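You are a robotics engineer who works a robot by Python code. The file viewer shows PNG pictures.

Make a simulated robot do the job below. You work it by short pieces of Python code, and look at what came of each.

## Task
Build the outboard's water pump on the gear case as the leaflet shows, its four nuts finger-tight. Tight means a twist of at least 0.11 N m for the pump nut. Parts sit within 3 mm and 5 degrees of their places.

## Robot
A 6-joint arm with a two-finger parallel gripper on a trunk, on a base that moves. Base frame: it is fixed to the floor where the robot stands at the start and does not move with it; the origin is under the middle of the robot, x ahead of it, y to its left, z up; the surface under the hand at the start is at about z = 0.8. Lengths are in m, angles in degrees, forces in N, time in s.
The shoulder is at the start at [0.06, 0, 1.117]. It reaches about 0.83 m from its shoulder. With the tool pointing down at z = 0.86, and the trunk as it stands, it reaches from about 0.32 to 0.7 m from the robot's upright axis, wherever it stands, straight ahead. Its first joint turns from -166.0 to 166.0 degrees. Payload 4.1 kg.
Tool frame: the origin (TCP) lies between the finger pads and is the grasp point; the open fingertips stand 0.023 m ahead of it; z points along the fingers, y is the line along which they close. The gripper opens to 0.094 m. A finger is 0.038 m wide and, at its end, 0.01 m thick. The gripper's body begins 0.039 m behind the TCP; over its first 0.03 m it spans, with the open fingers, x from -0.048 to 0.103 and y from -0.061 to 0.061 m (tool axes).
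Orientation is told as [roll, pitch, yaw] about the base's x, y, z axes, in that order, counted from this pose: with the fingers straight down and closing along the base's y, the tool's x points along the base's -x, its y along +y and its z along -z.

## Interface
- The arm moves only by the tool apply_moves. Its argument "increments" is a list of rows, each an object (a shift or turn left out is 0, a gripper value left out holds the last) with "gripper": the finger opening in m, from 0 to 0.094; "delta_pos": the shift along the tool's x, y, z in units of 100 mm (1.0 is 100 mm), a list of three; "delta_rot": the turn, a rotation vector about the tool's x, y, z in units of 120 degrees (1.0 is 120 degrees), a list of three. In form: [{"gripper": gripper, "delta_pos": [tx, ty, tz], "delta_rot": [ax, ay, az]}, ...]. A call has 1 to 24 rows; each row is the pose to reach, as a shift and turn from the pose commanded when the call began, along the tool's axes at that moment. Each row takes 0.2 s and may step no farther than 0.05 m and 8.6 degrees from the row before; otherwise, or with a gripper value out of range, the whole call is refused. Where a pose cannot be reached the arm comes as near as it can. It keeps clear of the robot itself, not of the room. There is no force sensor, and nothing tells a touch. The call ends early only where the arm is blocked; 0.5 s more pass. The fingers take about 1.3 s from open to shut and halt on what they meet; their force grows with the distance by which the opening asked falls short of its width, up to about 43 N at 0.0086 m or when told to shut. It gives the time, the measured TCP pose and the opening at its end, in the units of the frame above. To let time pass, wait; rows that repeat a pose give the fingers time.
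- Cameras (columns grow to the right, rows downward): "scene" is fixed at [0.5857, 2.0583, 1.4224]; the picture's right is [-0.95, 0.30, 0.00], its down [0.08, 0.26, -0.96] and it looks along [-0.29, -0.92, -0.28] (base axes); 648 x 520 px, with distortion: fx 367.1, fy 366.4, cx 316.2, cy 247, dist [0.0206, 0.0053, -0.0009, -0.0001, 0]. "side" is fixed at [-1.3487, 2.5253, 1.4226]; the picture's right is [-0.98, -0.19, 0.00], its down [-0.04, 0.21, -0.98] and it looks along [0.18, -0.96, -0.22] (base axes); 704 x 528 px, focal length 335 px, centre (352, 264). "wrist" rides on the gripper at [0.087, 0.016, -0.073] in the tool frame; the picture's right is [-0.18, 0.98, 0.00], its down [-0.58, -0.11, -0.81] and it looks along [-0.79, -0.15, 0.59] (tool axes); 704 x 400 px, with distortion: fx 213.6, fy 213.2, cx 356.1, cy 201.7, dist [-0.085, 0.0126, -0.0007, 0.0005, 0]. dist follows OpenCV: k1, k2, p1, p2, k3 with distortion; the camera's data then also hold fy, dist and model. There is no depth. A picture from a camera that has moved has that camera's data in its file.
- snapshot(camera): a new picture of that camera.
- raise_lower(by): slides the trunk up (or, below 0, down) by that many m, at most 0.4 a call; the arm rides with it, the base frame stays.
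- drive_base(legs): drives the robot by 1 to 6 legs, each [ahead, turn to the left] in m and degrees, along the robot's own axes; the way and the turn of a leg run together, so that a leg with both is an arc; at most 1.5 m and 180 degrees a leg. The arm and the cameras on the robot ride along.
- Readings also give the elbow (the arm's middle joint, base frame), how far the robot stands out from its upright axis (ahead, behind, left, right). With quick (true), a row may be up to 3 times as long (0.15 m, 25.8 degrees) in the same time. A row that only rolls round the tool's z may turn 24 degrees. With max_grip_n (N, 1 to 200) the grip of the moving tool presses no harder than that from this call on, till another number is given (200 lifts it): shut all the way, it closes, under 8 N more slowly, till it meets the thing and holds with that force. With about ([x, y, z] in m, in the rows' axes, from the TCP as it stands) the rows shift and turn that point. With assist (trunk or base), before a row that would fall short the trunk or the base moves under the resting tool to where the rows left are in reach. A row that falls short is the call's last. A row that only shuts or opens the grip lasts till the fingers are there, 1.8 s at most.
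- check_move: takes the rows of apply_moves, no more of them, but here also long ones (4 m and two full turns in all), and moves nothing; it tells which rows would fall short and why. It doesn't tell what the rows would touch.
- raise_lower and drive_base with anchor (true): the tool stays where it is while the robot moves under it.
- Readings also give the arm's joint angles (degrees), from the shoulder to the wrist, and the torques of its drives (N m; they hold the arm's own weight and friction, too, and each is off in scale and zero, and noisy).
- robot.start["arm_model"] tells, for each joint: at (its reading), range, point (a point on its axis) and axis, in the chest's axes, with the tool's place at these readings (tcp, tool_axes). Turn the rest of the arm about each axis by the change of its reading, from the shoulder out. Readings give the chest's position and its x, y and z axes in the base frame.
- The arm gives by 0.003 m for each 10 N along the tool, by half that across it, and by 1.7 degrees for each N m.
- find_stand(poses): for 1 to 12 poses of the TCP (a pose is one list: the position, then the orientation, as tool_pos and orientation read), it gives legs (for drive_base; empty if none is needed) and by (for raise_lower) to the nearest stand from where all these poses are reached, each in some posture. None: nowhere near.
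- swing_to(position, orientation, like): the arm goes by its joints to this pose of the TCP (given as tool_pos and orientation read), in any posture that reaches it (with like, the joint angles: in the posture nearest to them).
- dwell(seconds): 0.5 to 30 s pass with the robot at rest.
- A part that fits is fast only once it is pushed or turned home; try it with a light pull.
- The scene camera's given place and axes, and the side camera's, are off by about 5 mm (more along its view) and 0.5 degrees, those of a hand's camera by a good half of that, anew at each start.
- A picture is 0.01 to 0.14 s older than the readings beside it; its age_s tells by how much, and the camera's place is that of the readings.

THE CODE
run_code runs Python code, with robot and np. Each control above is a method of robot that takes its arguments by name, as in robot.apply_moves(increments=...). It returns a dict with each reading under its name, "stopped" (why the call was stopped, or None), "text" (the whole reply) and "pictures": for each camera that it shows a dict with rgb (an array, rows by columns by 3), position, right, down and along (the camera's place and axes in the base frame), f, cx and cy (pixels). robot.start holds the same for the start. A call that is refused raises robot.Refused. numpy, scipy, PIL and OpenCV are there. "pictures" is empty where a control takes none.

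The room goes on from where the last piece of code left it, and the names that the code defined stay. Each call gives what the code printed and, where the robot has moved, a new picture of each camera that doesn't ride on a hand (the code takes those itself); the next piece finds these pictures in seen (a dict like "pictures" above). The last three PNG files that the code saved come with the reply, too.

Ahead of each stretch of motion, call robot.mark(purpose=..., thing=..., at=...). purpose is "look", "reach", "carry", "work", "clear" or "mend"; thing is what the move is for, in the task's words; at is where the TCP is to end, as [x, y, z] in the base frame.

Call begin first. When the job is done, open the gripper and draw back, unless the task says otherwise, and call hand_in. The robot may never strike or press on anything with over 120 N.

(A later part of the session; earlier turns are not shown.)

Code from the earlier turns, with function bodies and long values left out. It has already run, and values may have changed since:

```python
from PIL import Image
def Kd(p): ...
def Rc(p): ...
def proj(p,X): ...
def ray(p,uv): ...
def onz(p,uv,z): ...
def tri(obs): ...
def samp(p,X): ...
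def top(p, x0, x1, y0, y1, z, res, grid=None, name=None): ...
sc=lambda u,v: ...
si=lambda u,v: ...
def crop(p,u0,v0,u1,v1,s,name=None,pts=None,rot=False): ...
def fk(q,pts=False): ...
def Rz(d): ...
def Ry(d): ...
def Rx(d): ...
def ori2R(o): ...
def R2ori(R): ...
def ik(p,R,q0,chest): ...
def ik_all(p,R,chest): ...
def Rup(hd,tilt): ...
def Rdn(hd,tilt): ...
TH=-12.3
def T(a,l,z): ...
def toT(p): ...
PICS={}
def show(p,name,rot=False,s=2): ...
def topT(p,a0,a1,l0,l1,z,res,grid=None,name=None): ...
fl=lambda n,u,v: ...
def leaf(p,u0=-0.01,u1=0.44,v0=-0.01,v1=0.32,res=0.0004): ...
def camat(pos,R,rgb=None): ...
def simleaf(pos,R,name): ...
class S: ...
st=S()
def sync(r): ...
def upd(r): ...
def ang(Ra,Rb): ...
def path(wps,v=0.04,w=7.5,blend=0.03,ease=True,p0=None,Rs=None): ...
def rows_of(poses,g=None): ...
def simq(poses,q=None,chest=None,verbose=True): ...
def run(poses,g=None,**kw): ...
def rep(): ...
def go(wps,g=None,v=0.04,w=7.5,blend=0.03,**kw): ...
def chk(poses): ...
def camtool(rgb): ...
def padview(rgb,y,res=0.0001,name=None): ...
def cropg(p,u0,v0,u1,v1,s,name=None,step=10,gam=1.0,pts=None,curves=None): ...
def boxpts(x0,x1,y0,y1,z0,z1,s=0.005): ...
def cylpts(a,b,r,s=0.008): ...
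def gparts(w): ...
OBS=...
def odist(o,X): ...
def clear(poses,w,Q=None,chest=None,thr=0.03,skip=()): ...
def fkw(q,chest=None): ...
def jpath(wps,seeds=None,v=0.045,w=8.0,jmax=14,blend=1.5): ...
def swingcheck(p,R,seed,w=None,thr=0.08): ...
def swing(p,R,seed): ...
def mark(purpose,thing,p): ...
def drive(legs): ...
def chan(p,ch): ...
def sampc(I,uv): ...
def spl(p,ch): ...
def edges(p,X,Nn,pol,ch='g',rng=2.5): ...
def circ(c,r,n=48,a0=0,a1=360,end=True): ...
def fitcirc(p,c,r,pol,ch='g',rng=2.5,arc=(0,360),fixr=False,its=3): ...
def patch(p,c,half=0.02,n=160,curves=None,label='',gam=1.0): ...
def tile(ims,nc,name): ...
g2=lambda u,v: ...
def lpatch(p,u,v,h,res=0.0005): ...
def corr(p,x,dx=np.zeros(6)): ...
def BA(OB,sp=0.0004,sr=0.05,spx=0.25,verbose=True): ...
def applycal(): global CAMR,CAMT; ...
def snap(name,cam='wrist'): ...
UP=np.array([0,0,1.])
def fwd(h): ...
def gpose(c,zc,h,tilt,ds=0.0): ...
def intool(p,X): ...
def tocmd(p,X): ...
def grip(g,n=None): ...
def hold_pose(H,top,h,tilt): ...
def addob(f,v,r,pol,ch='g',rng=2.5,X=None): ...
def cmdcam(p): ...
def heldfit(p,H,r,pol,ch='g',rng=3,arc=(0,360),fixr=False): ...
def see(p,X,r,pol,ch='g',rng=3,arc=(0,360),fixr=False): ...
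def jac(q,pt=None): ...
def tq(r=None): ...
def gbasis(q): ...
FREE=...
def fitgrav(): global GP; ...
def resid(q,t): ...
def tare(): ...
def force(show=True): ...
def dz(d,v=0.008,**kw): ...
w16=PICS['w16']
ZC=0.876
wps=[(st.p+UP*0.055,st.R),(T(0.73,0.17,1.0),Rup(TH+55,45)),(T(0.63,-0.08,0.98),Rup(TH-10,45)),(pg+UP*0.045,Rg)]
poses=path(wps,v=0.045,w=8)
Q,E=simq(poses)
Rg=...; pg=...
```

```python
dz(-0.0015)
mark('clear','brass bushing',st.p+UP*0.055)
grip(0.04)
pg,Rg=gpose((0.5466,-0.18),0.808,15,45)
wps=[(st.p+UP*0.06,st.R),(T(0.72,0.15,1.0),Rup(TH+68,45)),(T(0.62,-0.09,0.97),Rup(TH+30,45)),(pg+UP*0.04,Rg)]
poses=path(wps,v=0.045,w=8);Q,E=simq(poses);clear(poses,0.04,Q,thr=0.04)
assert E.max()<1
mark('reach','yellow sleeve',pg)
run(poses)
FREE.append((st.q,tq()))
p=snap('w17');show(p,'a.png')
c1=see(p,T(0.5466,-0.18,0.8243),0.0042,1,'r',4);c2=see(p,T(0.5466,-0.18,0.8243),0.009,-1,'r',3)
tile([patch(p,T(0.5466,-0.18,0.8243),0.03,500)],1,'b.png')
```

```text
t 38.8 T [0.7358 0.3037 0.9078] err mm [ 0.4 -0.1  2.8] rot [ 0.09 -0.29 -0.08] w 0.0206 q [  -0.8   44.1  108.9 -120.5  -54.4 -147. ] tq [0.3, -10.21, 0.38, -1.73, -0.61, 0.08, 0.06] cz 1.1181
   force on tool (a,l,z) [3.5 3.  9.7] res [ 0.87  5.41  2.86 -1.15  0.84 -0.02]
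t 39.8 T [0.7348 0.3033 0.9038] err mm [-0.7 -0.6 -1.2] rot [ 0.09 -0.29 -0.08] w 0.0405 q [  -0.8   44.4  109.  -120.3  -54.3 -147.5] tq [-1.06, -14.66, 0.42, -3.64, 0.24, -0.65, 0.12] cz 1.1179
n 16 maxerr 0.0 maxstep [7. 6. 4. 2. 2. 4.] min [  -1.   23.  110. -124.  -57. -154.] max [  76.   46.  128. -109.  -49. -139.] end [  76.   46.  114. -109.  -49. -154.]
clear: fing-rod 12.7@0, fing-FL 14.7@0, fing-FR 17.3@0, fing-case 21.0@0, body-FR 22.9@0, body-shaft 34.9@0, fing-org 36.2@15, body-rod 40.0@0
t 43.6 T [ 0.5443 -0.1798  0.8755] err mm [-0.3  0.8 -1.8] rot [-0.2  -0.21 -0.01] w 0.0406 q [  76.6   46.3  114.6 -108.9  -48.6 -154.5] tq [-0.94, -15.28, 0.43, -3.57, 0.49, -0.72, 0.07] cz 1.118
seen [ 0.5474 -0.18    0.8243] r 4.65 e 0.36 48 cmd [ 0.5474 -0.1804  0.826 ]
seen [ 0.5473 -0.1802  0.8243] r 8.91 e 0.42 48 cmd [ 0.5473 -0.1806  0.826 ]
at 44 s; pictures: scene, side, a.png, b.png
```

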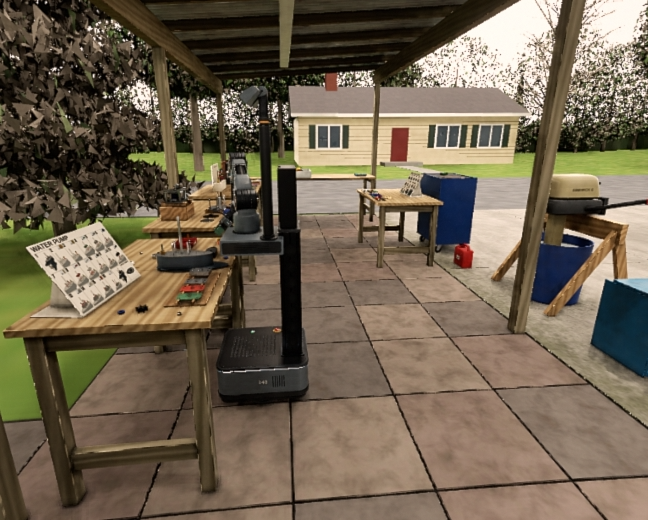

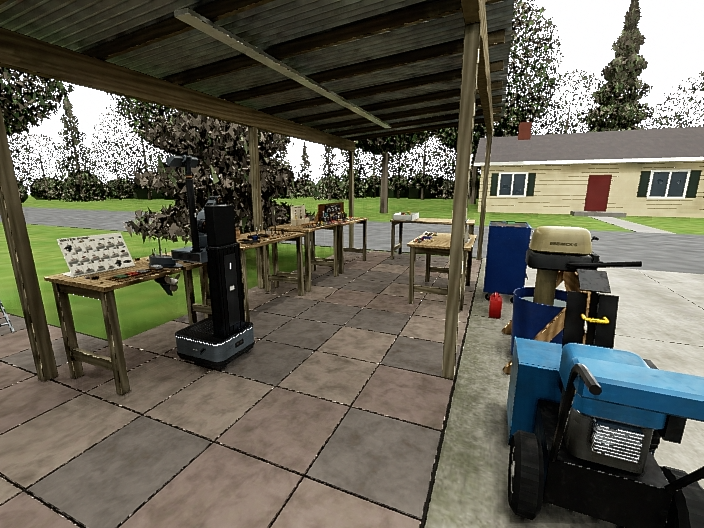

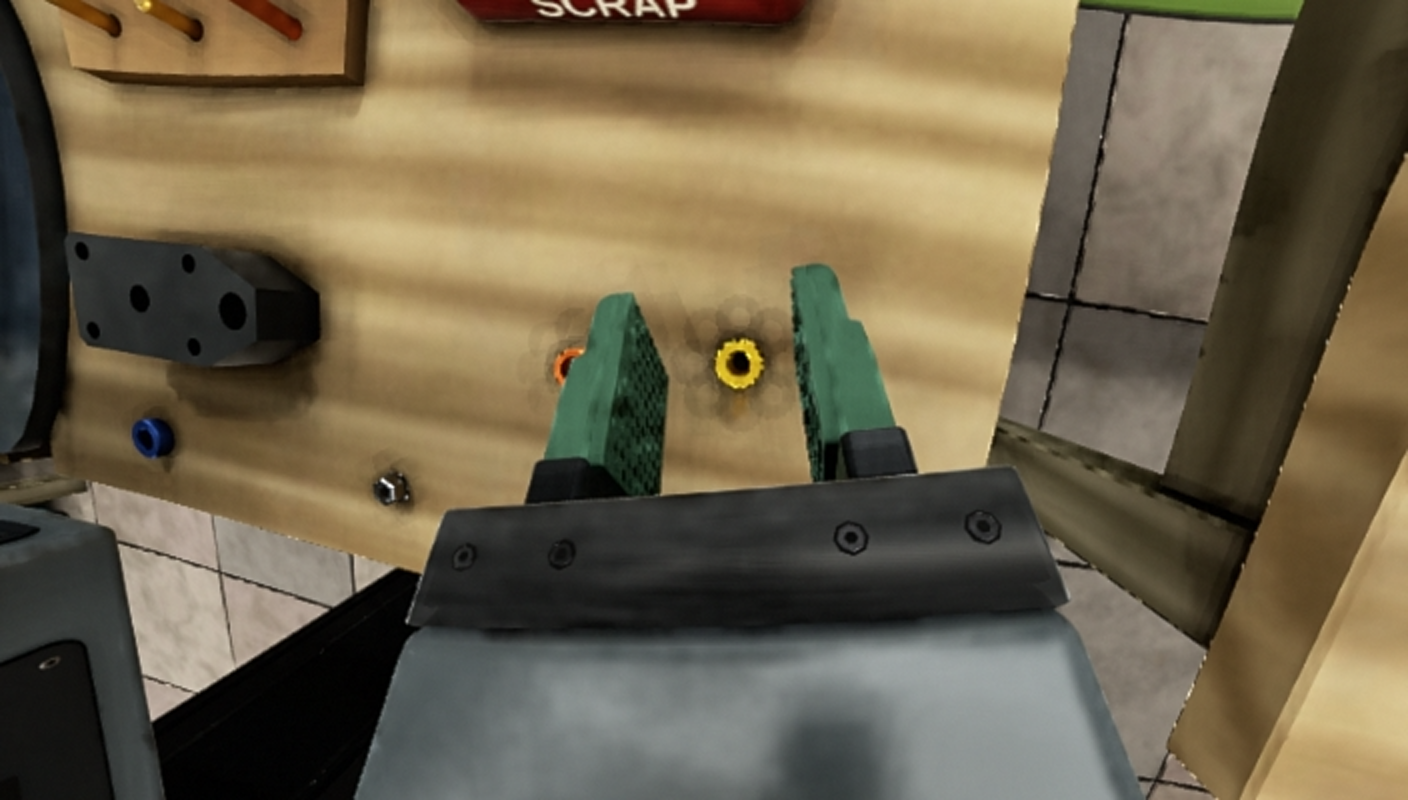

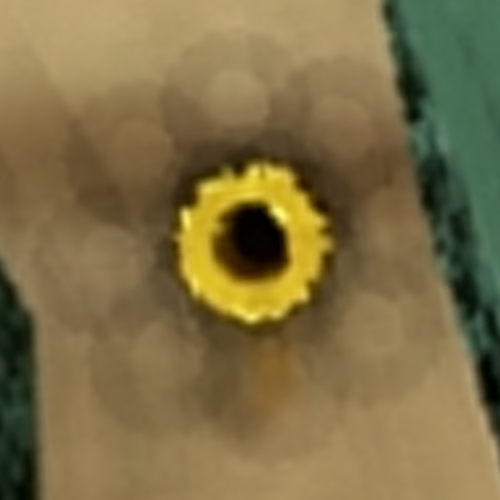

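```python
c=toT((c1+c2)/2)
pg,Rg=gpose(c,0.8095,15,45)
go([(pg,Rg)],v=0.015)
grip(0.0,20)
p=snap('w18')
cc=fitcirc(p,T(0.547,-0.18,0.8243),0.0046,1,'r',4)[0];HY=intool(p,cc);print(HY,toT(cc))
H2,_=heldfit(p,HY,0.009,-1,'y',3)
cropg(p,310,130,430,240,6,'b.png')
p1,R1=hold_pose(HY,T(0.7385,0.290,0.965),100,45)
wps=[(st.p+UP*0.09,st.R),(T(0.62,-0.06,1.0),Rup(TH+35,45)),(T(0.73,0.17,1.0),Rup(TH+80,45)),(p1,R1)]
poses=path(wps,v=0.045,w=8);Q,E=simq(poses);clear(poses,0.02,Q,thr=0.04);assert E.max()<1
mark('carry','yellow sleeve',hold_pose(HY,T(0.738,0.308,0.914),100,45)[0])
run(poses);FREE.append((st.q,tq()))
p=snap('w19');cropg(p,310,120,430,230,7,'a.png',gam=0.8)
```

```text
t 44.6 T [ 0.5448 -0.1818  0.8383] err mm [-0.4 -0.8 -0.5] rot [-0.2  -0.21 -0.01] w 0.0406 q [  76.4   52.8  111.3 -106.   -47.6 -158.7] tq [-0.79, -16.12, 0.43, -3.34, 0.42, -0.75, 0.03] cz 1.118
t 46.5 T [ 0.5448 -0.1814  0.8383] err mm [-0.4 -0.4 -0.5] rot [-0.27 -0.21  0.02] w 0.0174 q [  76.4   52.8  111.4 -105.9  -47.5 -158.8] tq [-0.51, -15.35, 0.44, -3.24, 0.39, -0.77, 0.06] cz 1.118
[-0.009  -0.0005  0.0101] [ 0.5467 -0.1805  0.8243]
held [-8.81  0.56 10.29] r 9.54 e 0.31 32
n 15 maxerr 0.0 maxstep [7. 7. 3. 4. 2. 6.] min [   1.   21.  110. -127.  -60. -156.] max [  76.   49.  128. -108.  -48. -139.] end [   1.   34.  110. -127.  -60. -139.]
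clear: fing-rod 27.4@14, fing-table 31.5@0, fing-FR 34.1@14, fing-org 38.7@0
t 50.0 T [0.7392 0.2897 0.9792] err mm [0.1 0.5 0.7] rot [-0.01 -0.28 -0.28] w 0.0175 q [   1.    33.9  110.3 -126.6  -60.1 -138.7] tq [-0.13, -13.53, 0.39, -5.26, 0.71, -0.57, 0.04] cz 1.118
at 50 s; pictures: scene, side, b.png, a.png
```

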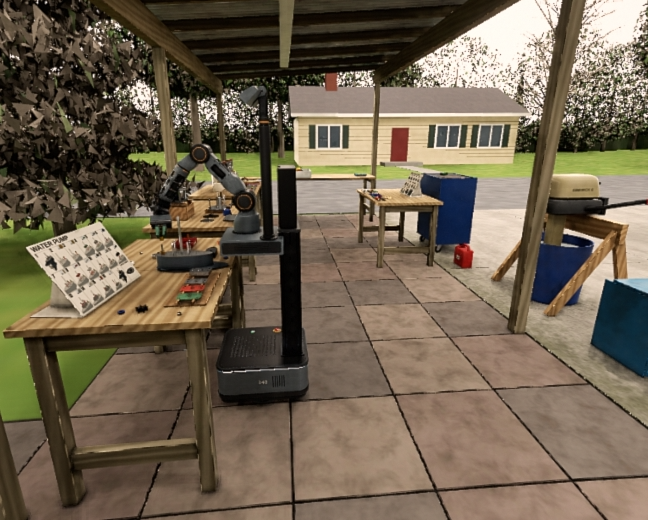

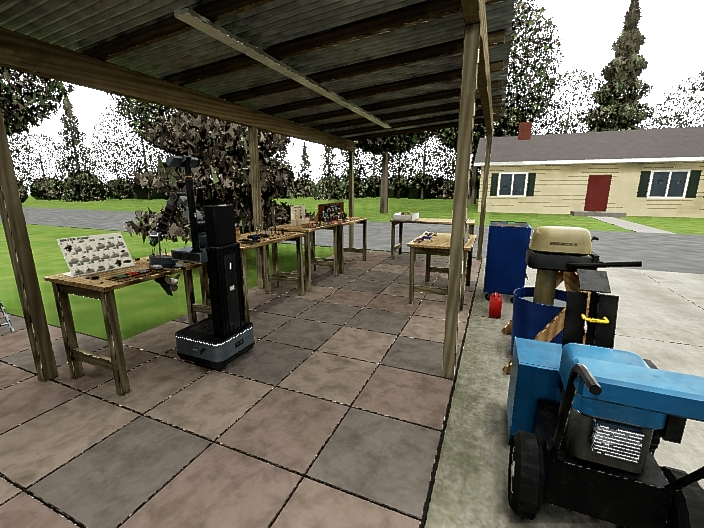

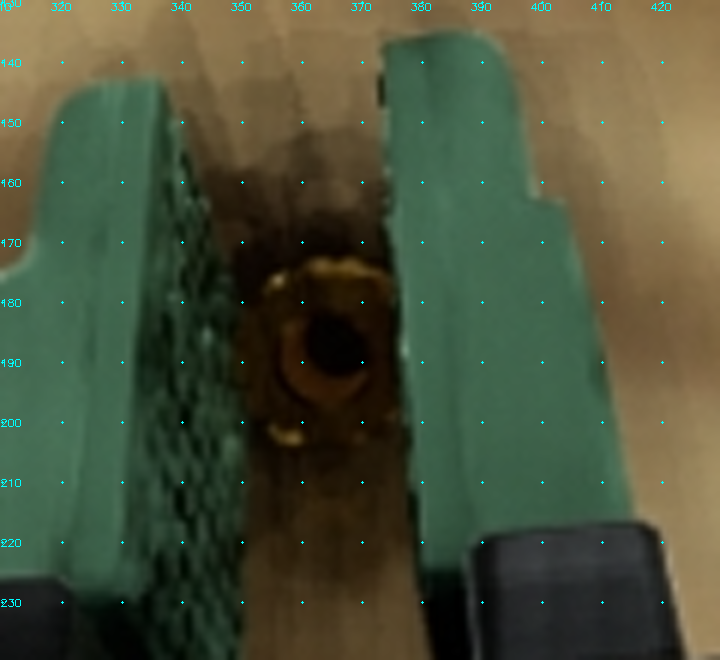

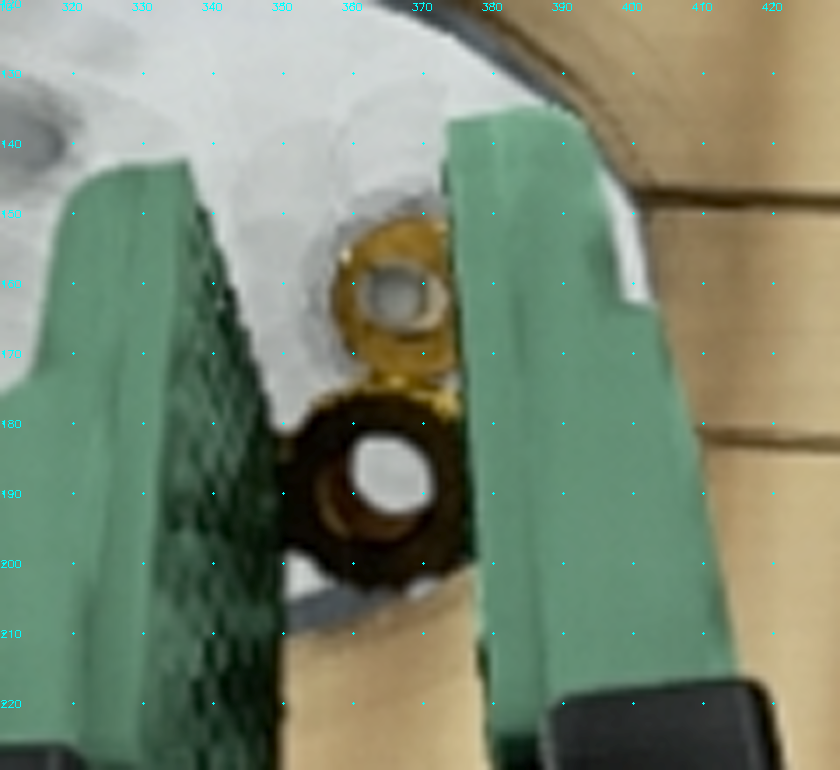

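```python
def borefit(p,H,hh,r,ch='g',rng=3):
    """bright opening seen through a held tube: returns top and bottom centres in tool axes"""
    q=cmdcam(p);top=p['cp']+p['cR']@H;bot=top-UP*hh
    d=toT(q['position']-top);a=np.degrees(np.arctan2(d[1],d[0]))
    ct,rt,e1,n1=fitcirc(q,top,r,-1,ch,rng,(a-80,a+80),True)
    cb,rb,e2,n2=fitcirc(q,bot,r,-1,ch,rng,(a+100,a+260),True)
    print('bore top',(toT(ct-top)*1000).round(2),round(e1,2),n1,'bottom',(toT(cb-bot)*1000).round(2),round(e2,2),n2)
    return p['cR'].T@(ct-p['cp']),p['cR'].T@(cb-p['cp'])
Ht,Hb=borefit(p,HY,0.024,0.0046)
tg=see(p,onz(p,[365.8,161.8],0.924),0.0035,1,'r',1.5)
q=cmdcam(p)
cropg(q,345,150,385,205,14,'b.png',gam=0.7,curves=[circ(tg,0.0035)[0],circ(p['cp']+p['cR']@Ht,0.0046)[0],circ(p['cp']+p['cR']@Hb,0.0046)[0]])
p2,R2=hold_pose(Hb,tg+UP*0.004,100,45)
go([(p2+UP*0.006,R2),(p2,R2)],v=0.012,blend=0.004)
p=snap('w20');q=cmdcam(p)
a=cropg(q,340,165,390,215,14,gam=0.6,curves=[circ(tg,0.0035)[0],circ(p['cp']+p['cR']@Hb,0.0046)[0]])
b=cropg(q,340,165,390,215,14,gam=0.8);Image.fromarray(np.hstack([a,b])).save('a.png')
```

```text
bore top [ 0.46 -0.33  0.  ] 0.33 41 bottom [ 0.4  -0.29  0.  ] 0.13 48
seen [0.7374 0.3069 0.924 ] r 3.44 e 0.21 36 cmd [0.7365 0.3067 0.9232]
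t 51.1 T [0.7391 0.3055 0.9634] err mm [ 2.4 -0.8 -1.3] rot [-0.01 -0.14 -0.34] w 0.0175 q [  -1.1   35.9  110.4 -124.3  -57.9 -139.8] tq [-0.55, -14.93, 0.33, -5.07, 0.67, -0.6, 0.03] cz 1.118
at 51 s; pictures: scene, side, b.png, a.png
```

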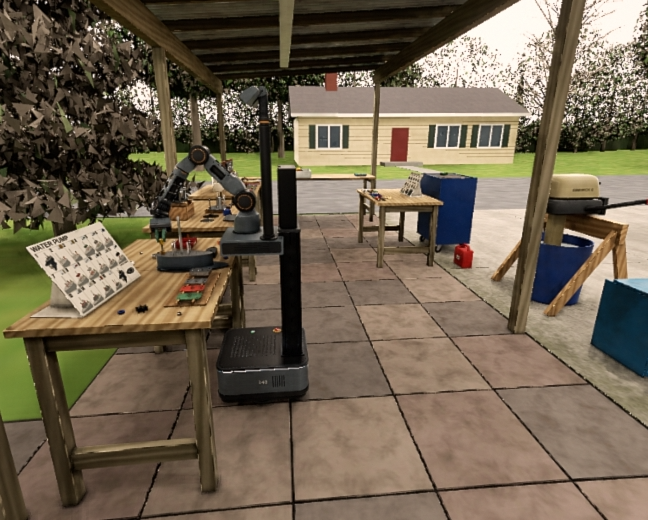

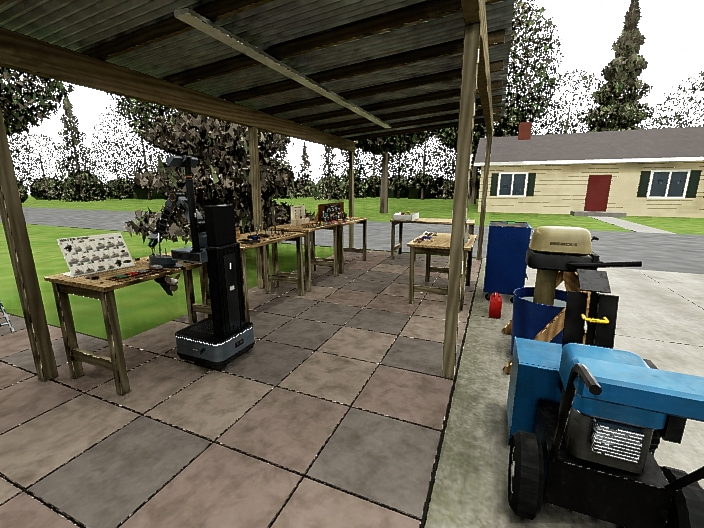

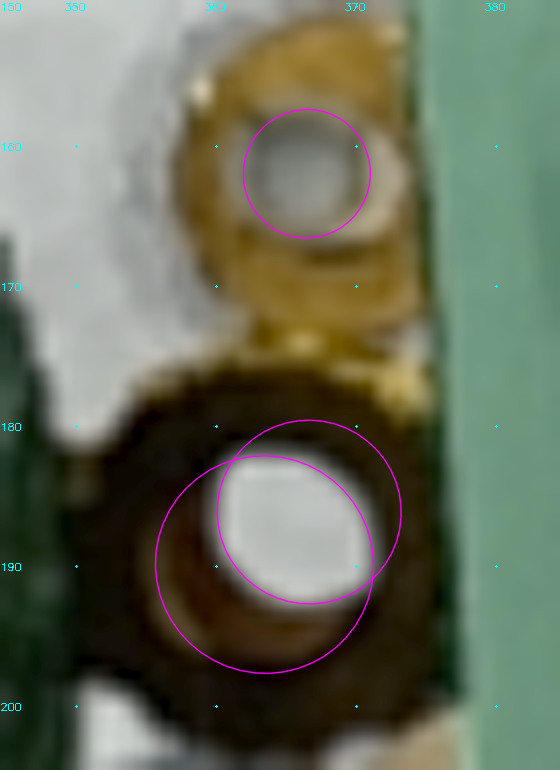

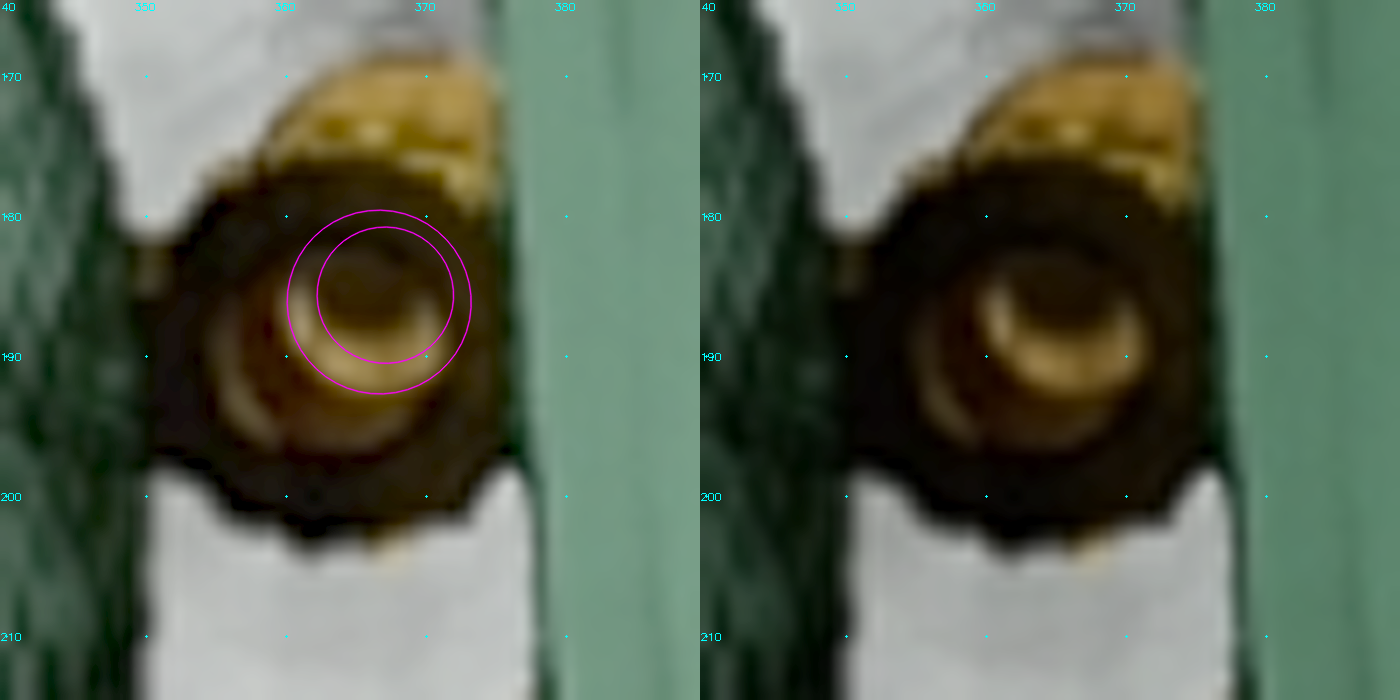

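```python
fitgrav()
t2=tocmd(p,onz(p,[365.8,184.0],0.924));d=t2-(st.p+st.R@Hb);print(toT(d)*1000);d[2]=0
go([(st.p+d-UP*0.001,st.R),(st.p+d-UP*0.013,st.R)],v=0.005,blend=0,ease=False) if False else None
run([(st.p+d-UP*z,st.R) for z in (0.001,0.004,0.008,0.013)]);force()
p=snap('w21');q=cmdcam(p)
a=cropg(q,340,165,390,215,14,gam=0.6,curves=[circ(p['cp']+p['cR']@Hb,0.0046)[0],circ(p['cp']+p['cR']@Ht,0.0046)[0]])
b=cropg(q,340,165,390,215,14,gam=0.8);Image.fromarray(np.hstack([a,b])).save('a.png')
```

```text
grav [29.78 22.46  1.31 -0.03 -0.02 -0.57  1.23 -0.46  0.14  0.03  0.06] rms [0.27 0.38 0.15 0.05 0.06 0.03]
[-0.789   1.2486 -2.2679]
t 52.2 T [0.7376 0.3074 0.9495] err mm [ 1.8 -0.1 -2.2] rot [-0.01 -0.14 -0.34] w 0.0175 q [  -1.3   37.7  110.3 -123.2  -56.8 -141.5] tq [-0.53, -15.31, 0.41, -4.84, 0.64, -0.62, 0.05] cz 1.118
   force on tool (a,l,z) [-0.2  0.1  0.1] res [ 0.04 -0.52  0.18  0.02  0.06 -0.03]
at 52 s; pictures: scene, side, a.png
```

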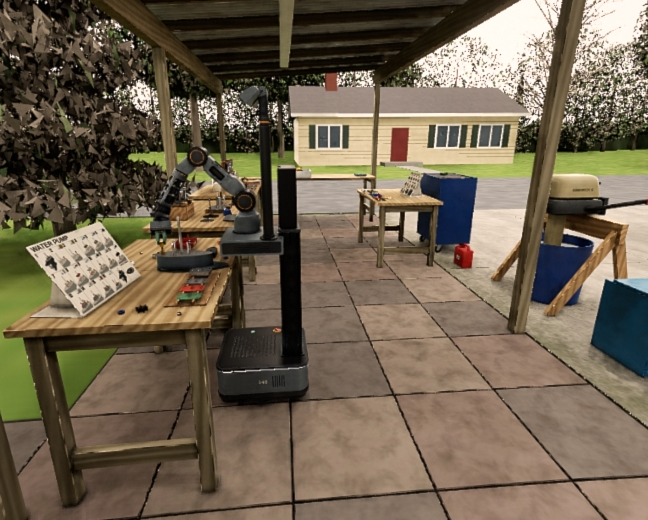

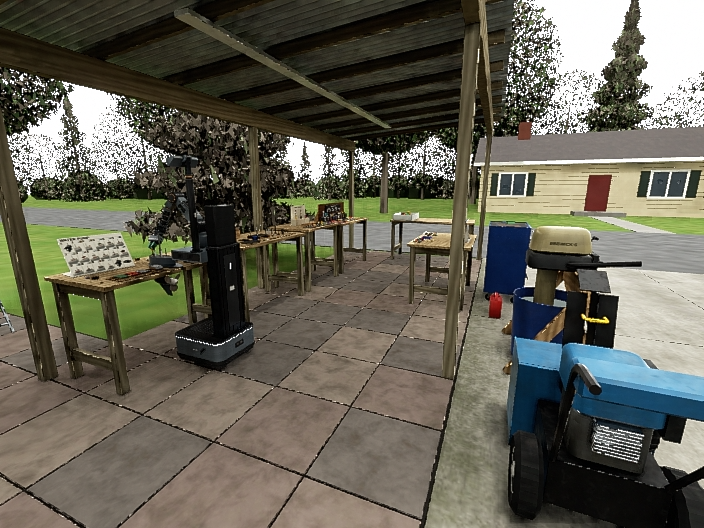

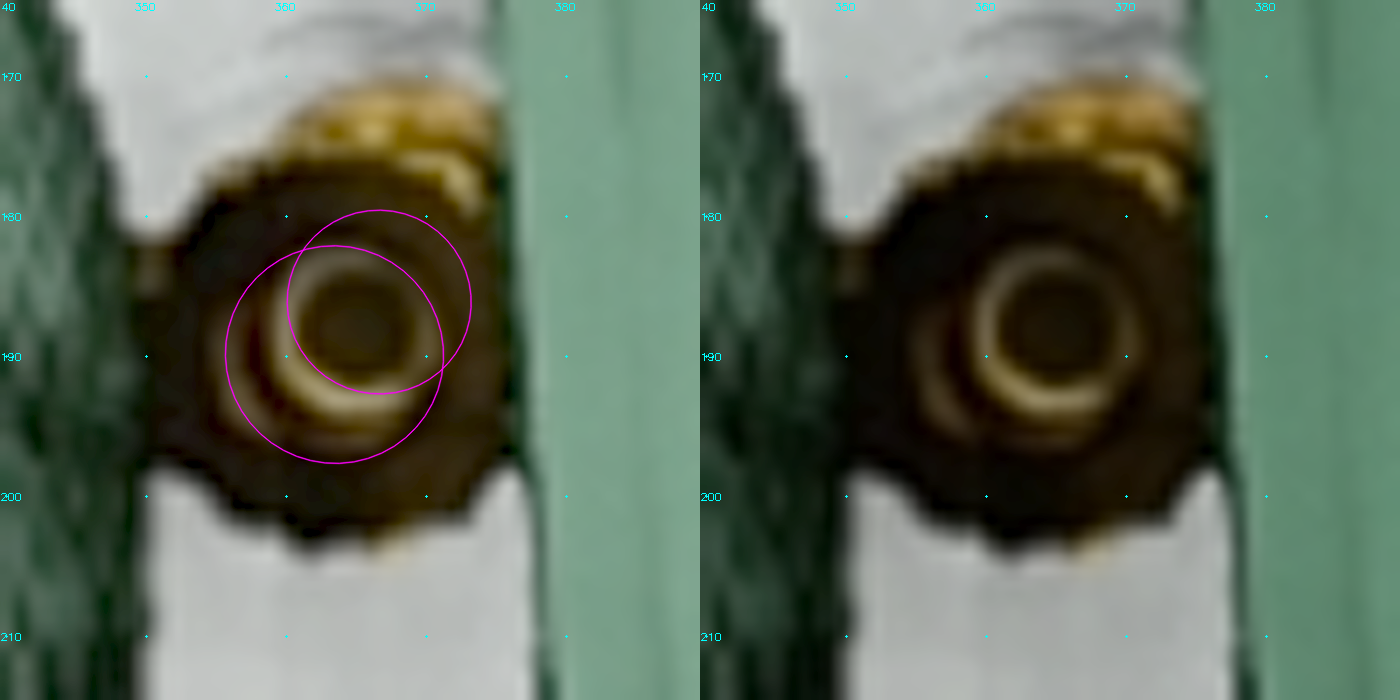

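```python
dz(0.9265-st.p[2]);p=snap('w22')
cropg(p,310,130,430,240,6,'a.png',gam=0.7)
```

```text
t 53.4 T [0.7366 0.3069 0.9279] err mm [ 0.7 -0.6  1.4] rot [ 0.09 -0.29 -0.28] w 0.0175 q [  -1.3   41.1  109.6 -121.6  -55.4 -144.4] tq [-0.59, -12.32, 0.4, -4.23, 0.33, -0.12, 0.02] cz 1.1181
   force on tool (a,l,z) [-0.6 -0.4  5.7] res [-0.02  2.86  0.5  -0.25  0.59 -0.06]
at 53 s; pictures: scene, side, a.png
```

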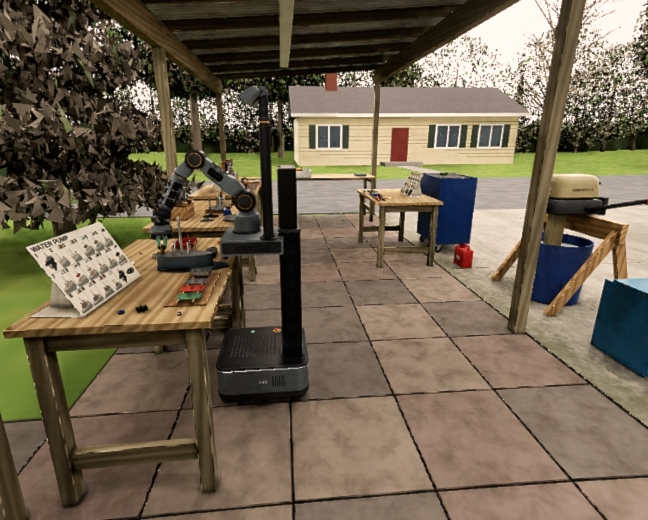

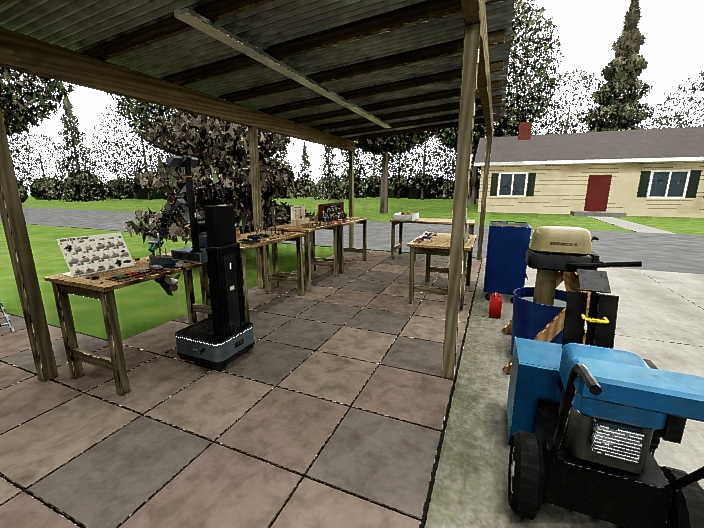

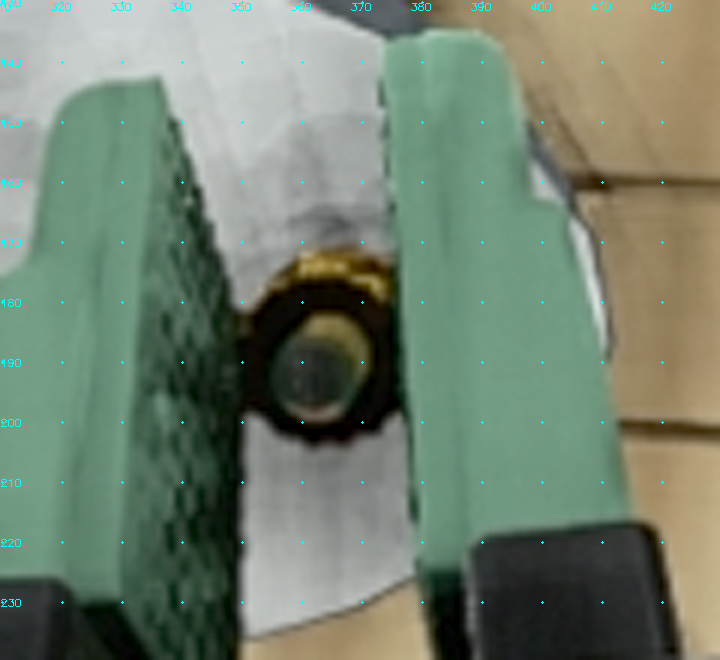

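```python
mark('clear','yellow sleeve',st.p+UP*0.06)
run([(st.p+UP*0.0025,st.R)],0.04)
grip(0.04) if st.w<0.03 else None
p=snap('w23')
ims=[patch(PICS['w10'],T(0.5282,0.4518,0.835),0.06,450,label='base w10'),patch(PICS['w1'],T(0.5183,0.7217,0.821),0.06,450,label='green w1'),patch(PICS['w5'],T(0.524,0.6384,0.8214),0.06,450,label='red w5'),
patch(PICS['w0'],T(0.524,0.6384,0.8214),0.06,450,label='red w0'),patch(PICS['w0'],T(0.5269,0.558,0.8218),0.06,450,label='wear w0'),patch(PICS['w5'],T(0.5269,0.558,0.8218),0.06,450,label='wear w5')]
tile(ims,3,'a.png')
topT(PICS['w0'],0.42,0.64,0.38,0.8,0.821,0.0003,0.02,'b.png')
cropg(PICS['sc0'],160,260,230,312,18,'c.png',step=0)
```

```text
t 54.2 T [0.7365 0.3075 0.9284] err mm [ 0.6 -0.  -0.6] rot [ 0.09 -0.29 -0.28] w 0.0397 q [  -1.3   40.9  109.7 -121.6  -55.4 -144.3] tq [-0.53, -15.41, 0.42, -4.85, 0.53, -0.71, 0.09] cz 1.118
at 54 s; pictures: scene, side, a.png, b.png, c.png
```

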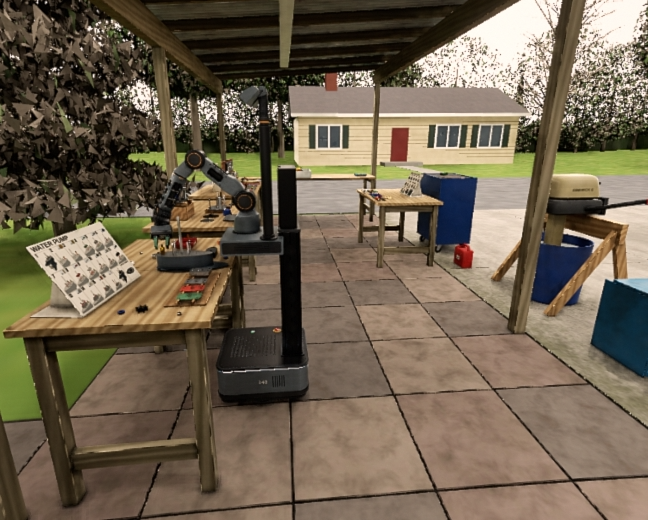

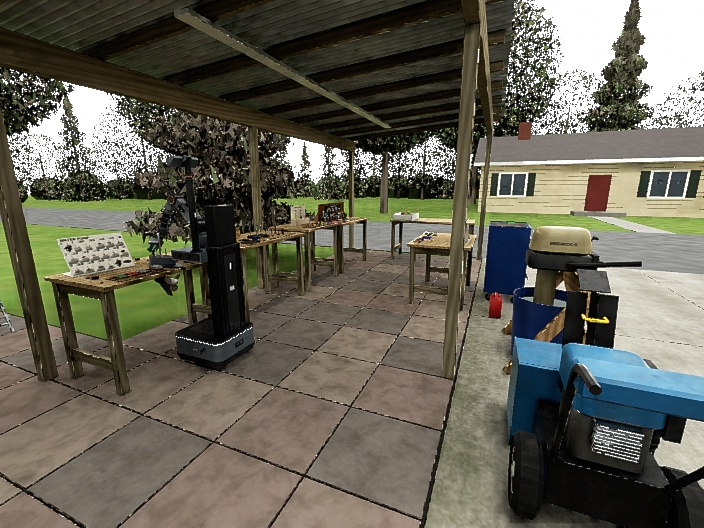

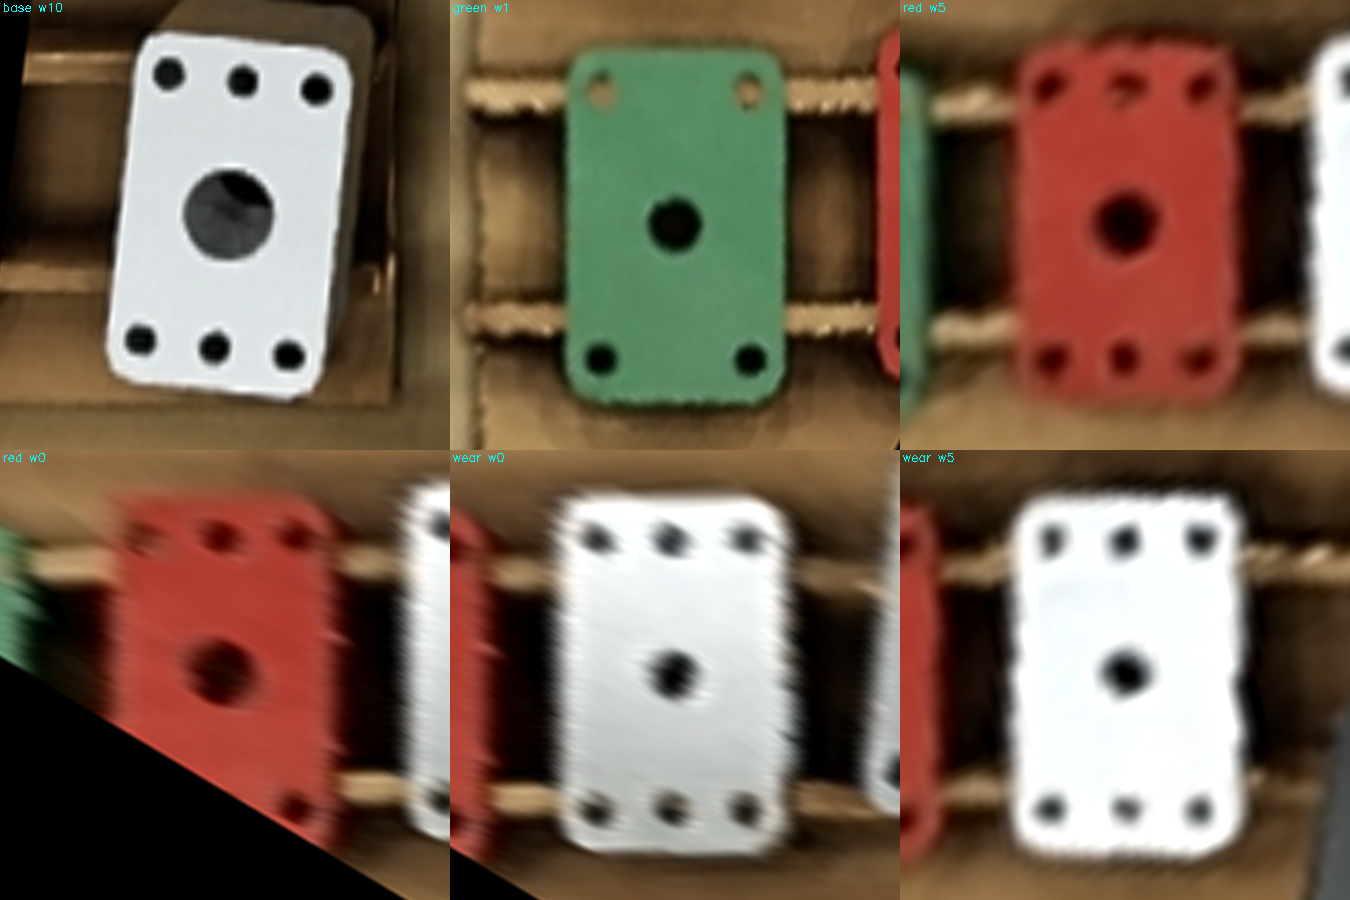

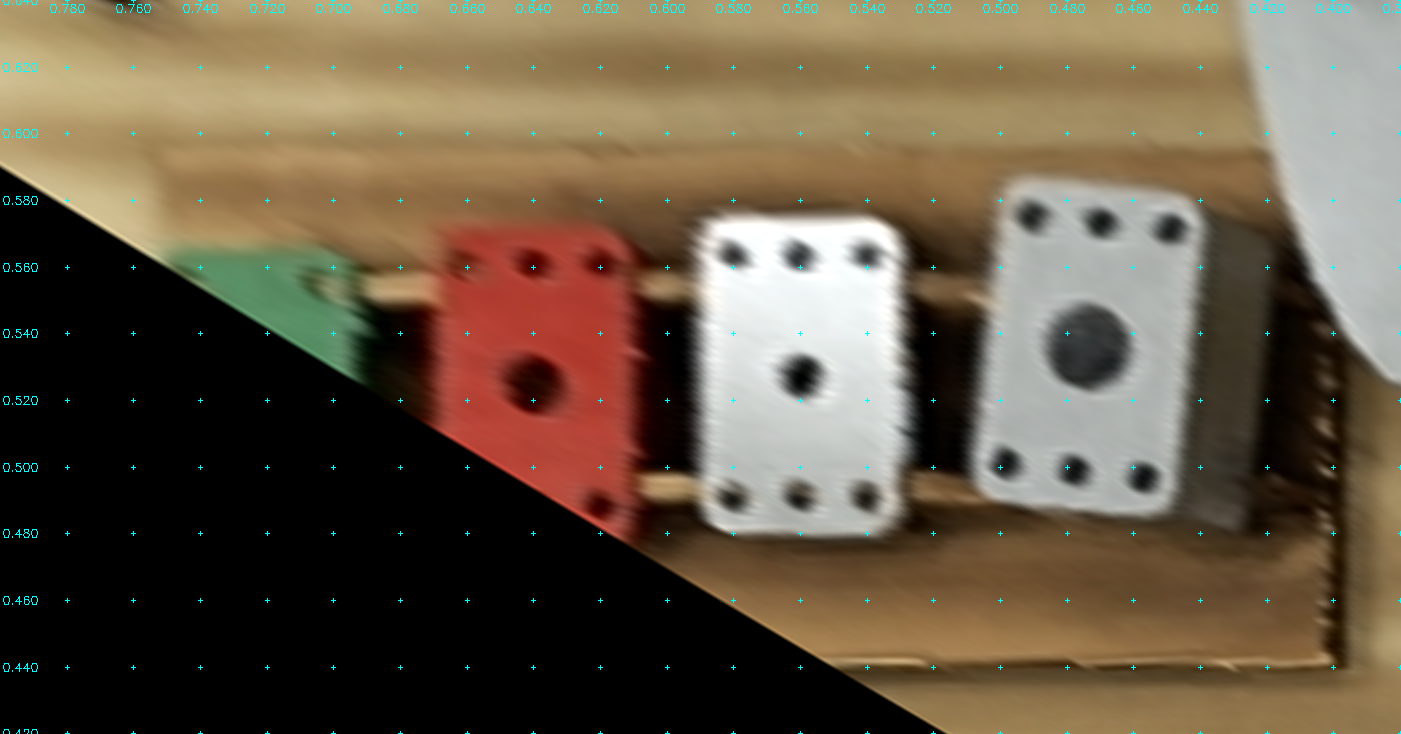

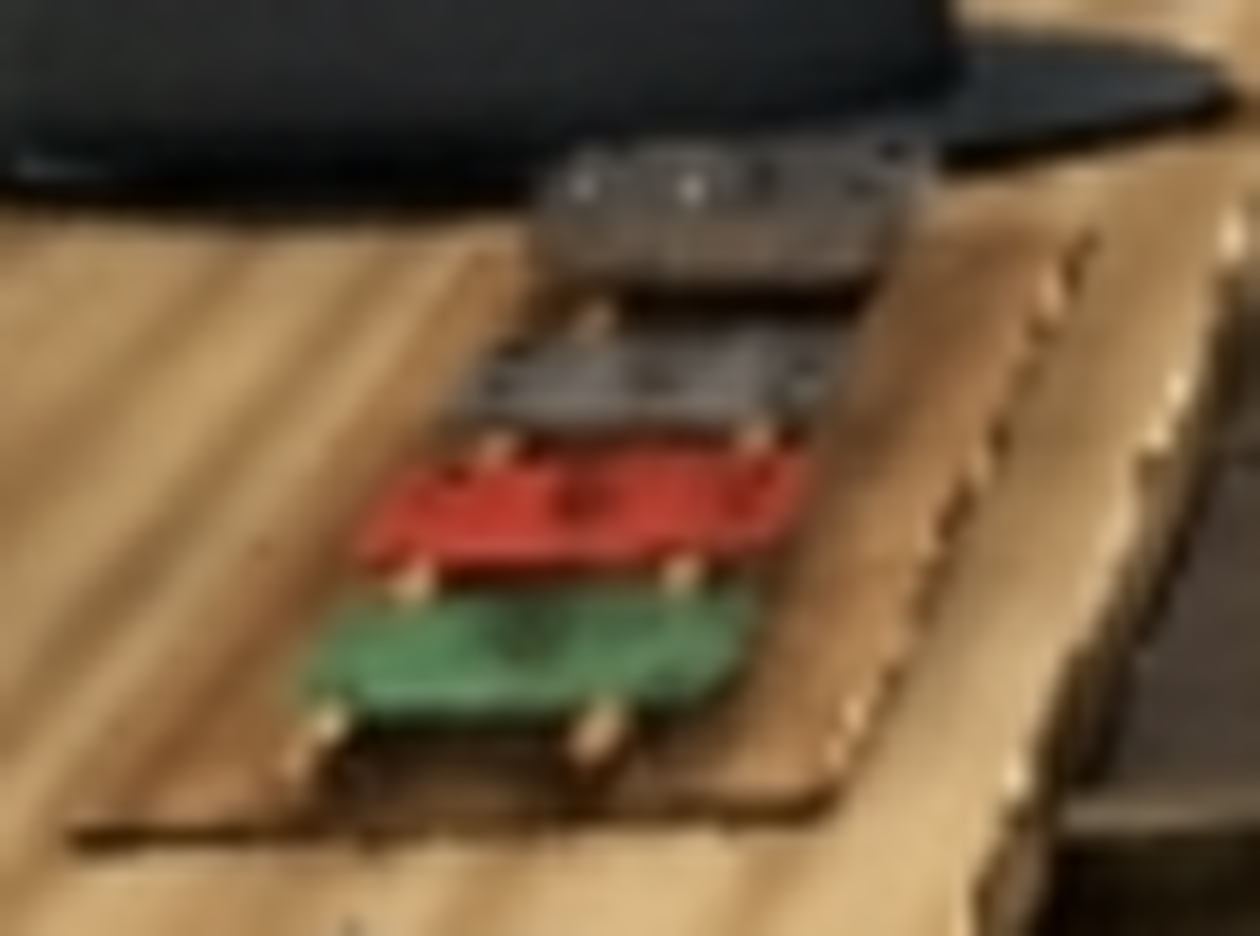

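```python
OBS['rod']=('c',0.738,0.308,0.011,0.925)
chM=(T(0.11,0.171,1.118),TH)
pg,Rg=gpose((0.5183,0.7217),0.815,0,60,0.009);print(toT(pg))
for nm,pp in [('green',pg),('hi',T(0.626,0.308,1.10)),('lo',T(0.626,0.308,0.90)),('base',T(0.50,0.452,0.85))]: print(nm,ik_all(pp,Rg,chM))
pH=T(0.74,0.29,1.135);RH=Rup(TH+80,50)
poses=path([(st.p+UP*0.05,st.R),(pH,RH)],v=0.045);Q,E=simq(poses);clear(poses,0.04,Q,thr=0.04)
save=(st.chest,st.q);st.chest=chM;st.q=Q[-1]
OBS['chest']=('b',-0.05,0.29,0.0,0.345,0.955)
swingcheck(pg+UP*0.07,Rg,(-70,70,70,-85,55,-45),0.075)
st.chest,st.q=save
```

```text
[0.4997 0.7217 0.8427]
green [array([-72.,  79.,  56., -78.,  57., -54.]), array([-72.,  79.,  56., 102., -57., 126.])]
hi [array([ -24.,    9.,  130., -127.,   27.,  -37.]), array([-24.,   9., 130.,  53., -27., 143.])]
lo [array([ -24.,   44.,  127., -153.,   52.,   -5.])]
base [array([ -58.,   54.,  122., -120.,   58.,   -4.])]
n 6 maxerr 0.0 maxstep [1. 6. 2. 1. 2. 7.] min [  -1.   11.  110. -124.  -63. -142.] max [   3.   38.  115. -121.  -57. -116.] end [   3.   11.  115. -121.  -63. -116.]
clear: fing-rod 6.8@0, fing-FL 16.2@0, fing-FR 18.5@0, body-shaft 33.1@1, body-FR 36.6@0
q [-72.  68.  64. -77.  58. -57.] e 0.0
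clear: fing-shaft 28.5@2, body-shaft 34.4@5, arm-shaft 74.6@9
[[0.5814 0.2872 1.135 ]
 [0.6522 0.3663 1.1068]
 [0.6931 0.4563 1.0754]
 [0.6979 0.5471 1.0394]
 [0.6649 0.6278 0.9987]
 [0.5967 0.6886 0.9553]
 [0.4997 0.7217 0.9127]]
at 54 s; pictures: none, as the robot has not moved
```

```python
pH=T(0.74,0.30,1.165)
go([(st.p+UP*0.05,st.R),(pH,RH)],v=0.045,g=[0.04,0.04,0.05,0.068,0.068,0.068,0.068,0.068][:len(path([(st.p+UP*0.05,st.R),(pH,RH)],v=0.045))])
p=snap('w24');FREE.append((st.q,tq()))
mark('reach','green gasket',pg)
drive([[-0.155,0]])
p=snap('w25')
swingcheck(pg+UP*0.06,Rg,(-70,70,70,-85,55,-45),0.07)
show(PICS['w24'],'a.png');show(p,'b.png')
```

```text
t 56.1 T [0.7394 0.2983 1.1652] err mm [-0.6 -1.7  0.2] rot [-0.05 -0.12 -0.05] w 0.0678 q [   1.4    8.2  112.8 -122.9  -64.4 -110.2] tq [-0.72, -10.23, 0.44, -7.85, 0.87, -0.43, 0.08] cz 1.118
base [0.1148 0.1697] 0.40000000000000036 None
t 57.8 T [0.5888 0.299  1.1654] err mm [0. 0. 0.] rot [0. 0. 0.] w 0.0678 q [   1.3    8.3  112.7 -122.8  -64.4 -110.3] tq [-0.55, -10.03, 0.42, -7.73, 0.93, -0.39, 0.08] cz 1.117
q [-73.  69.  64. -77.  58. -55.] e 0.0
clear: fing-shaft 61.3@2, body-shaft 62.6@5, fing-table 74.7@24
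[[0.5887 0.2983 1.1648]
 [0.659  0.3811 1.1354]
 [0.6984 0.4729 1.0997]
 [0.7014 0.5631 1.0564]
 [0.6664 0.6407 1.0065]
 [0.5968 0.696  0.9536]
 [0.4997 0.7217 0.9027]]
at 58 s; pictures: scene, side, a.png, b.png
```

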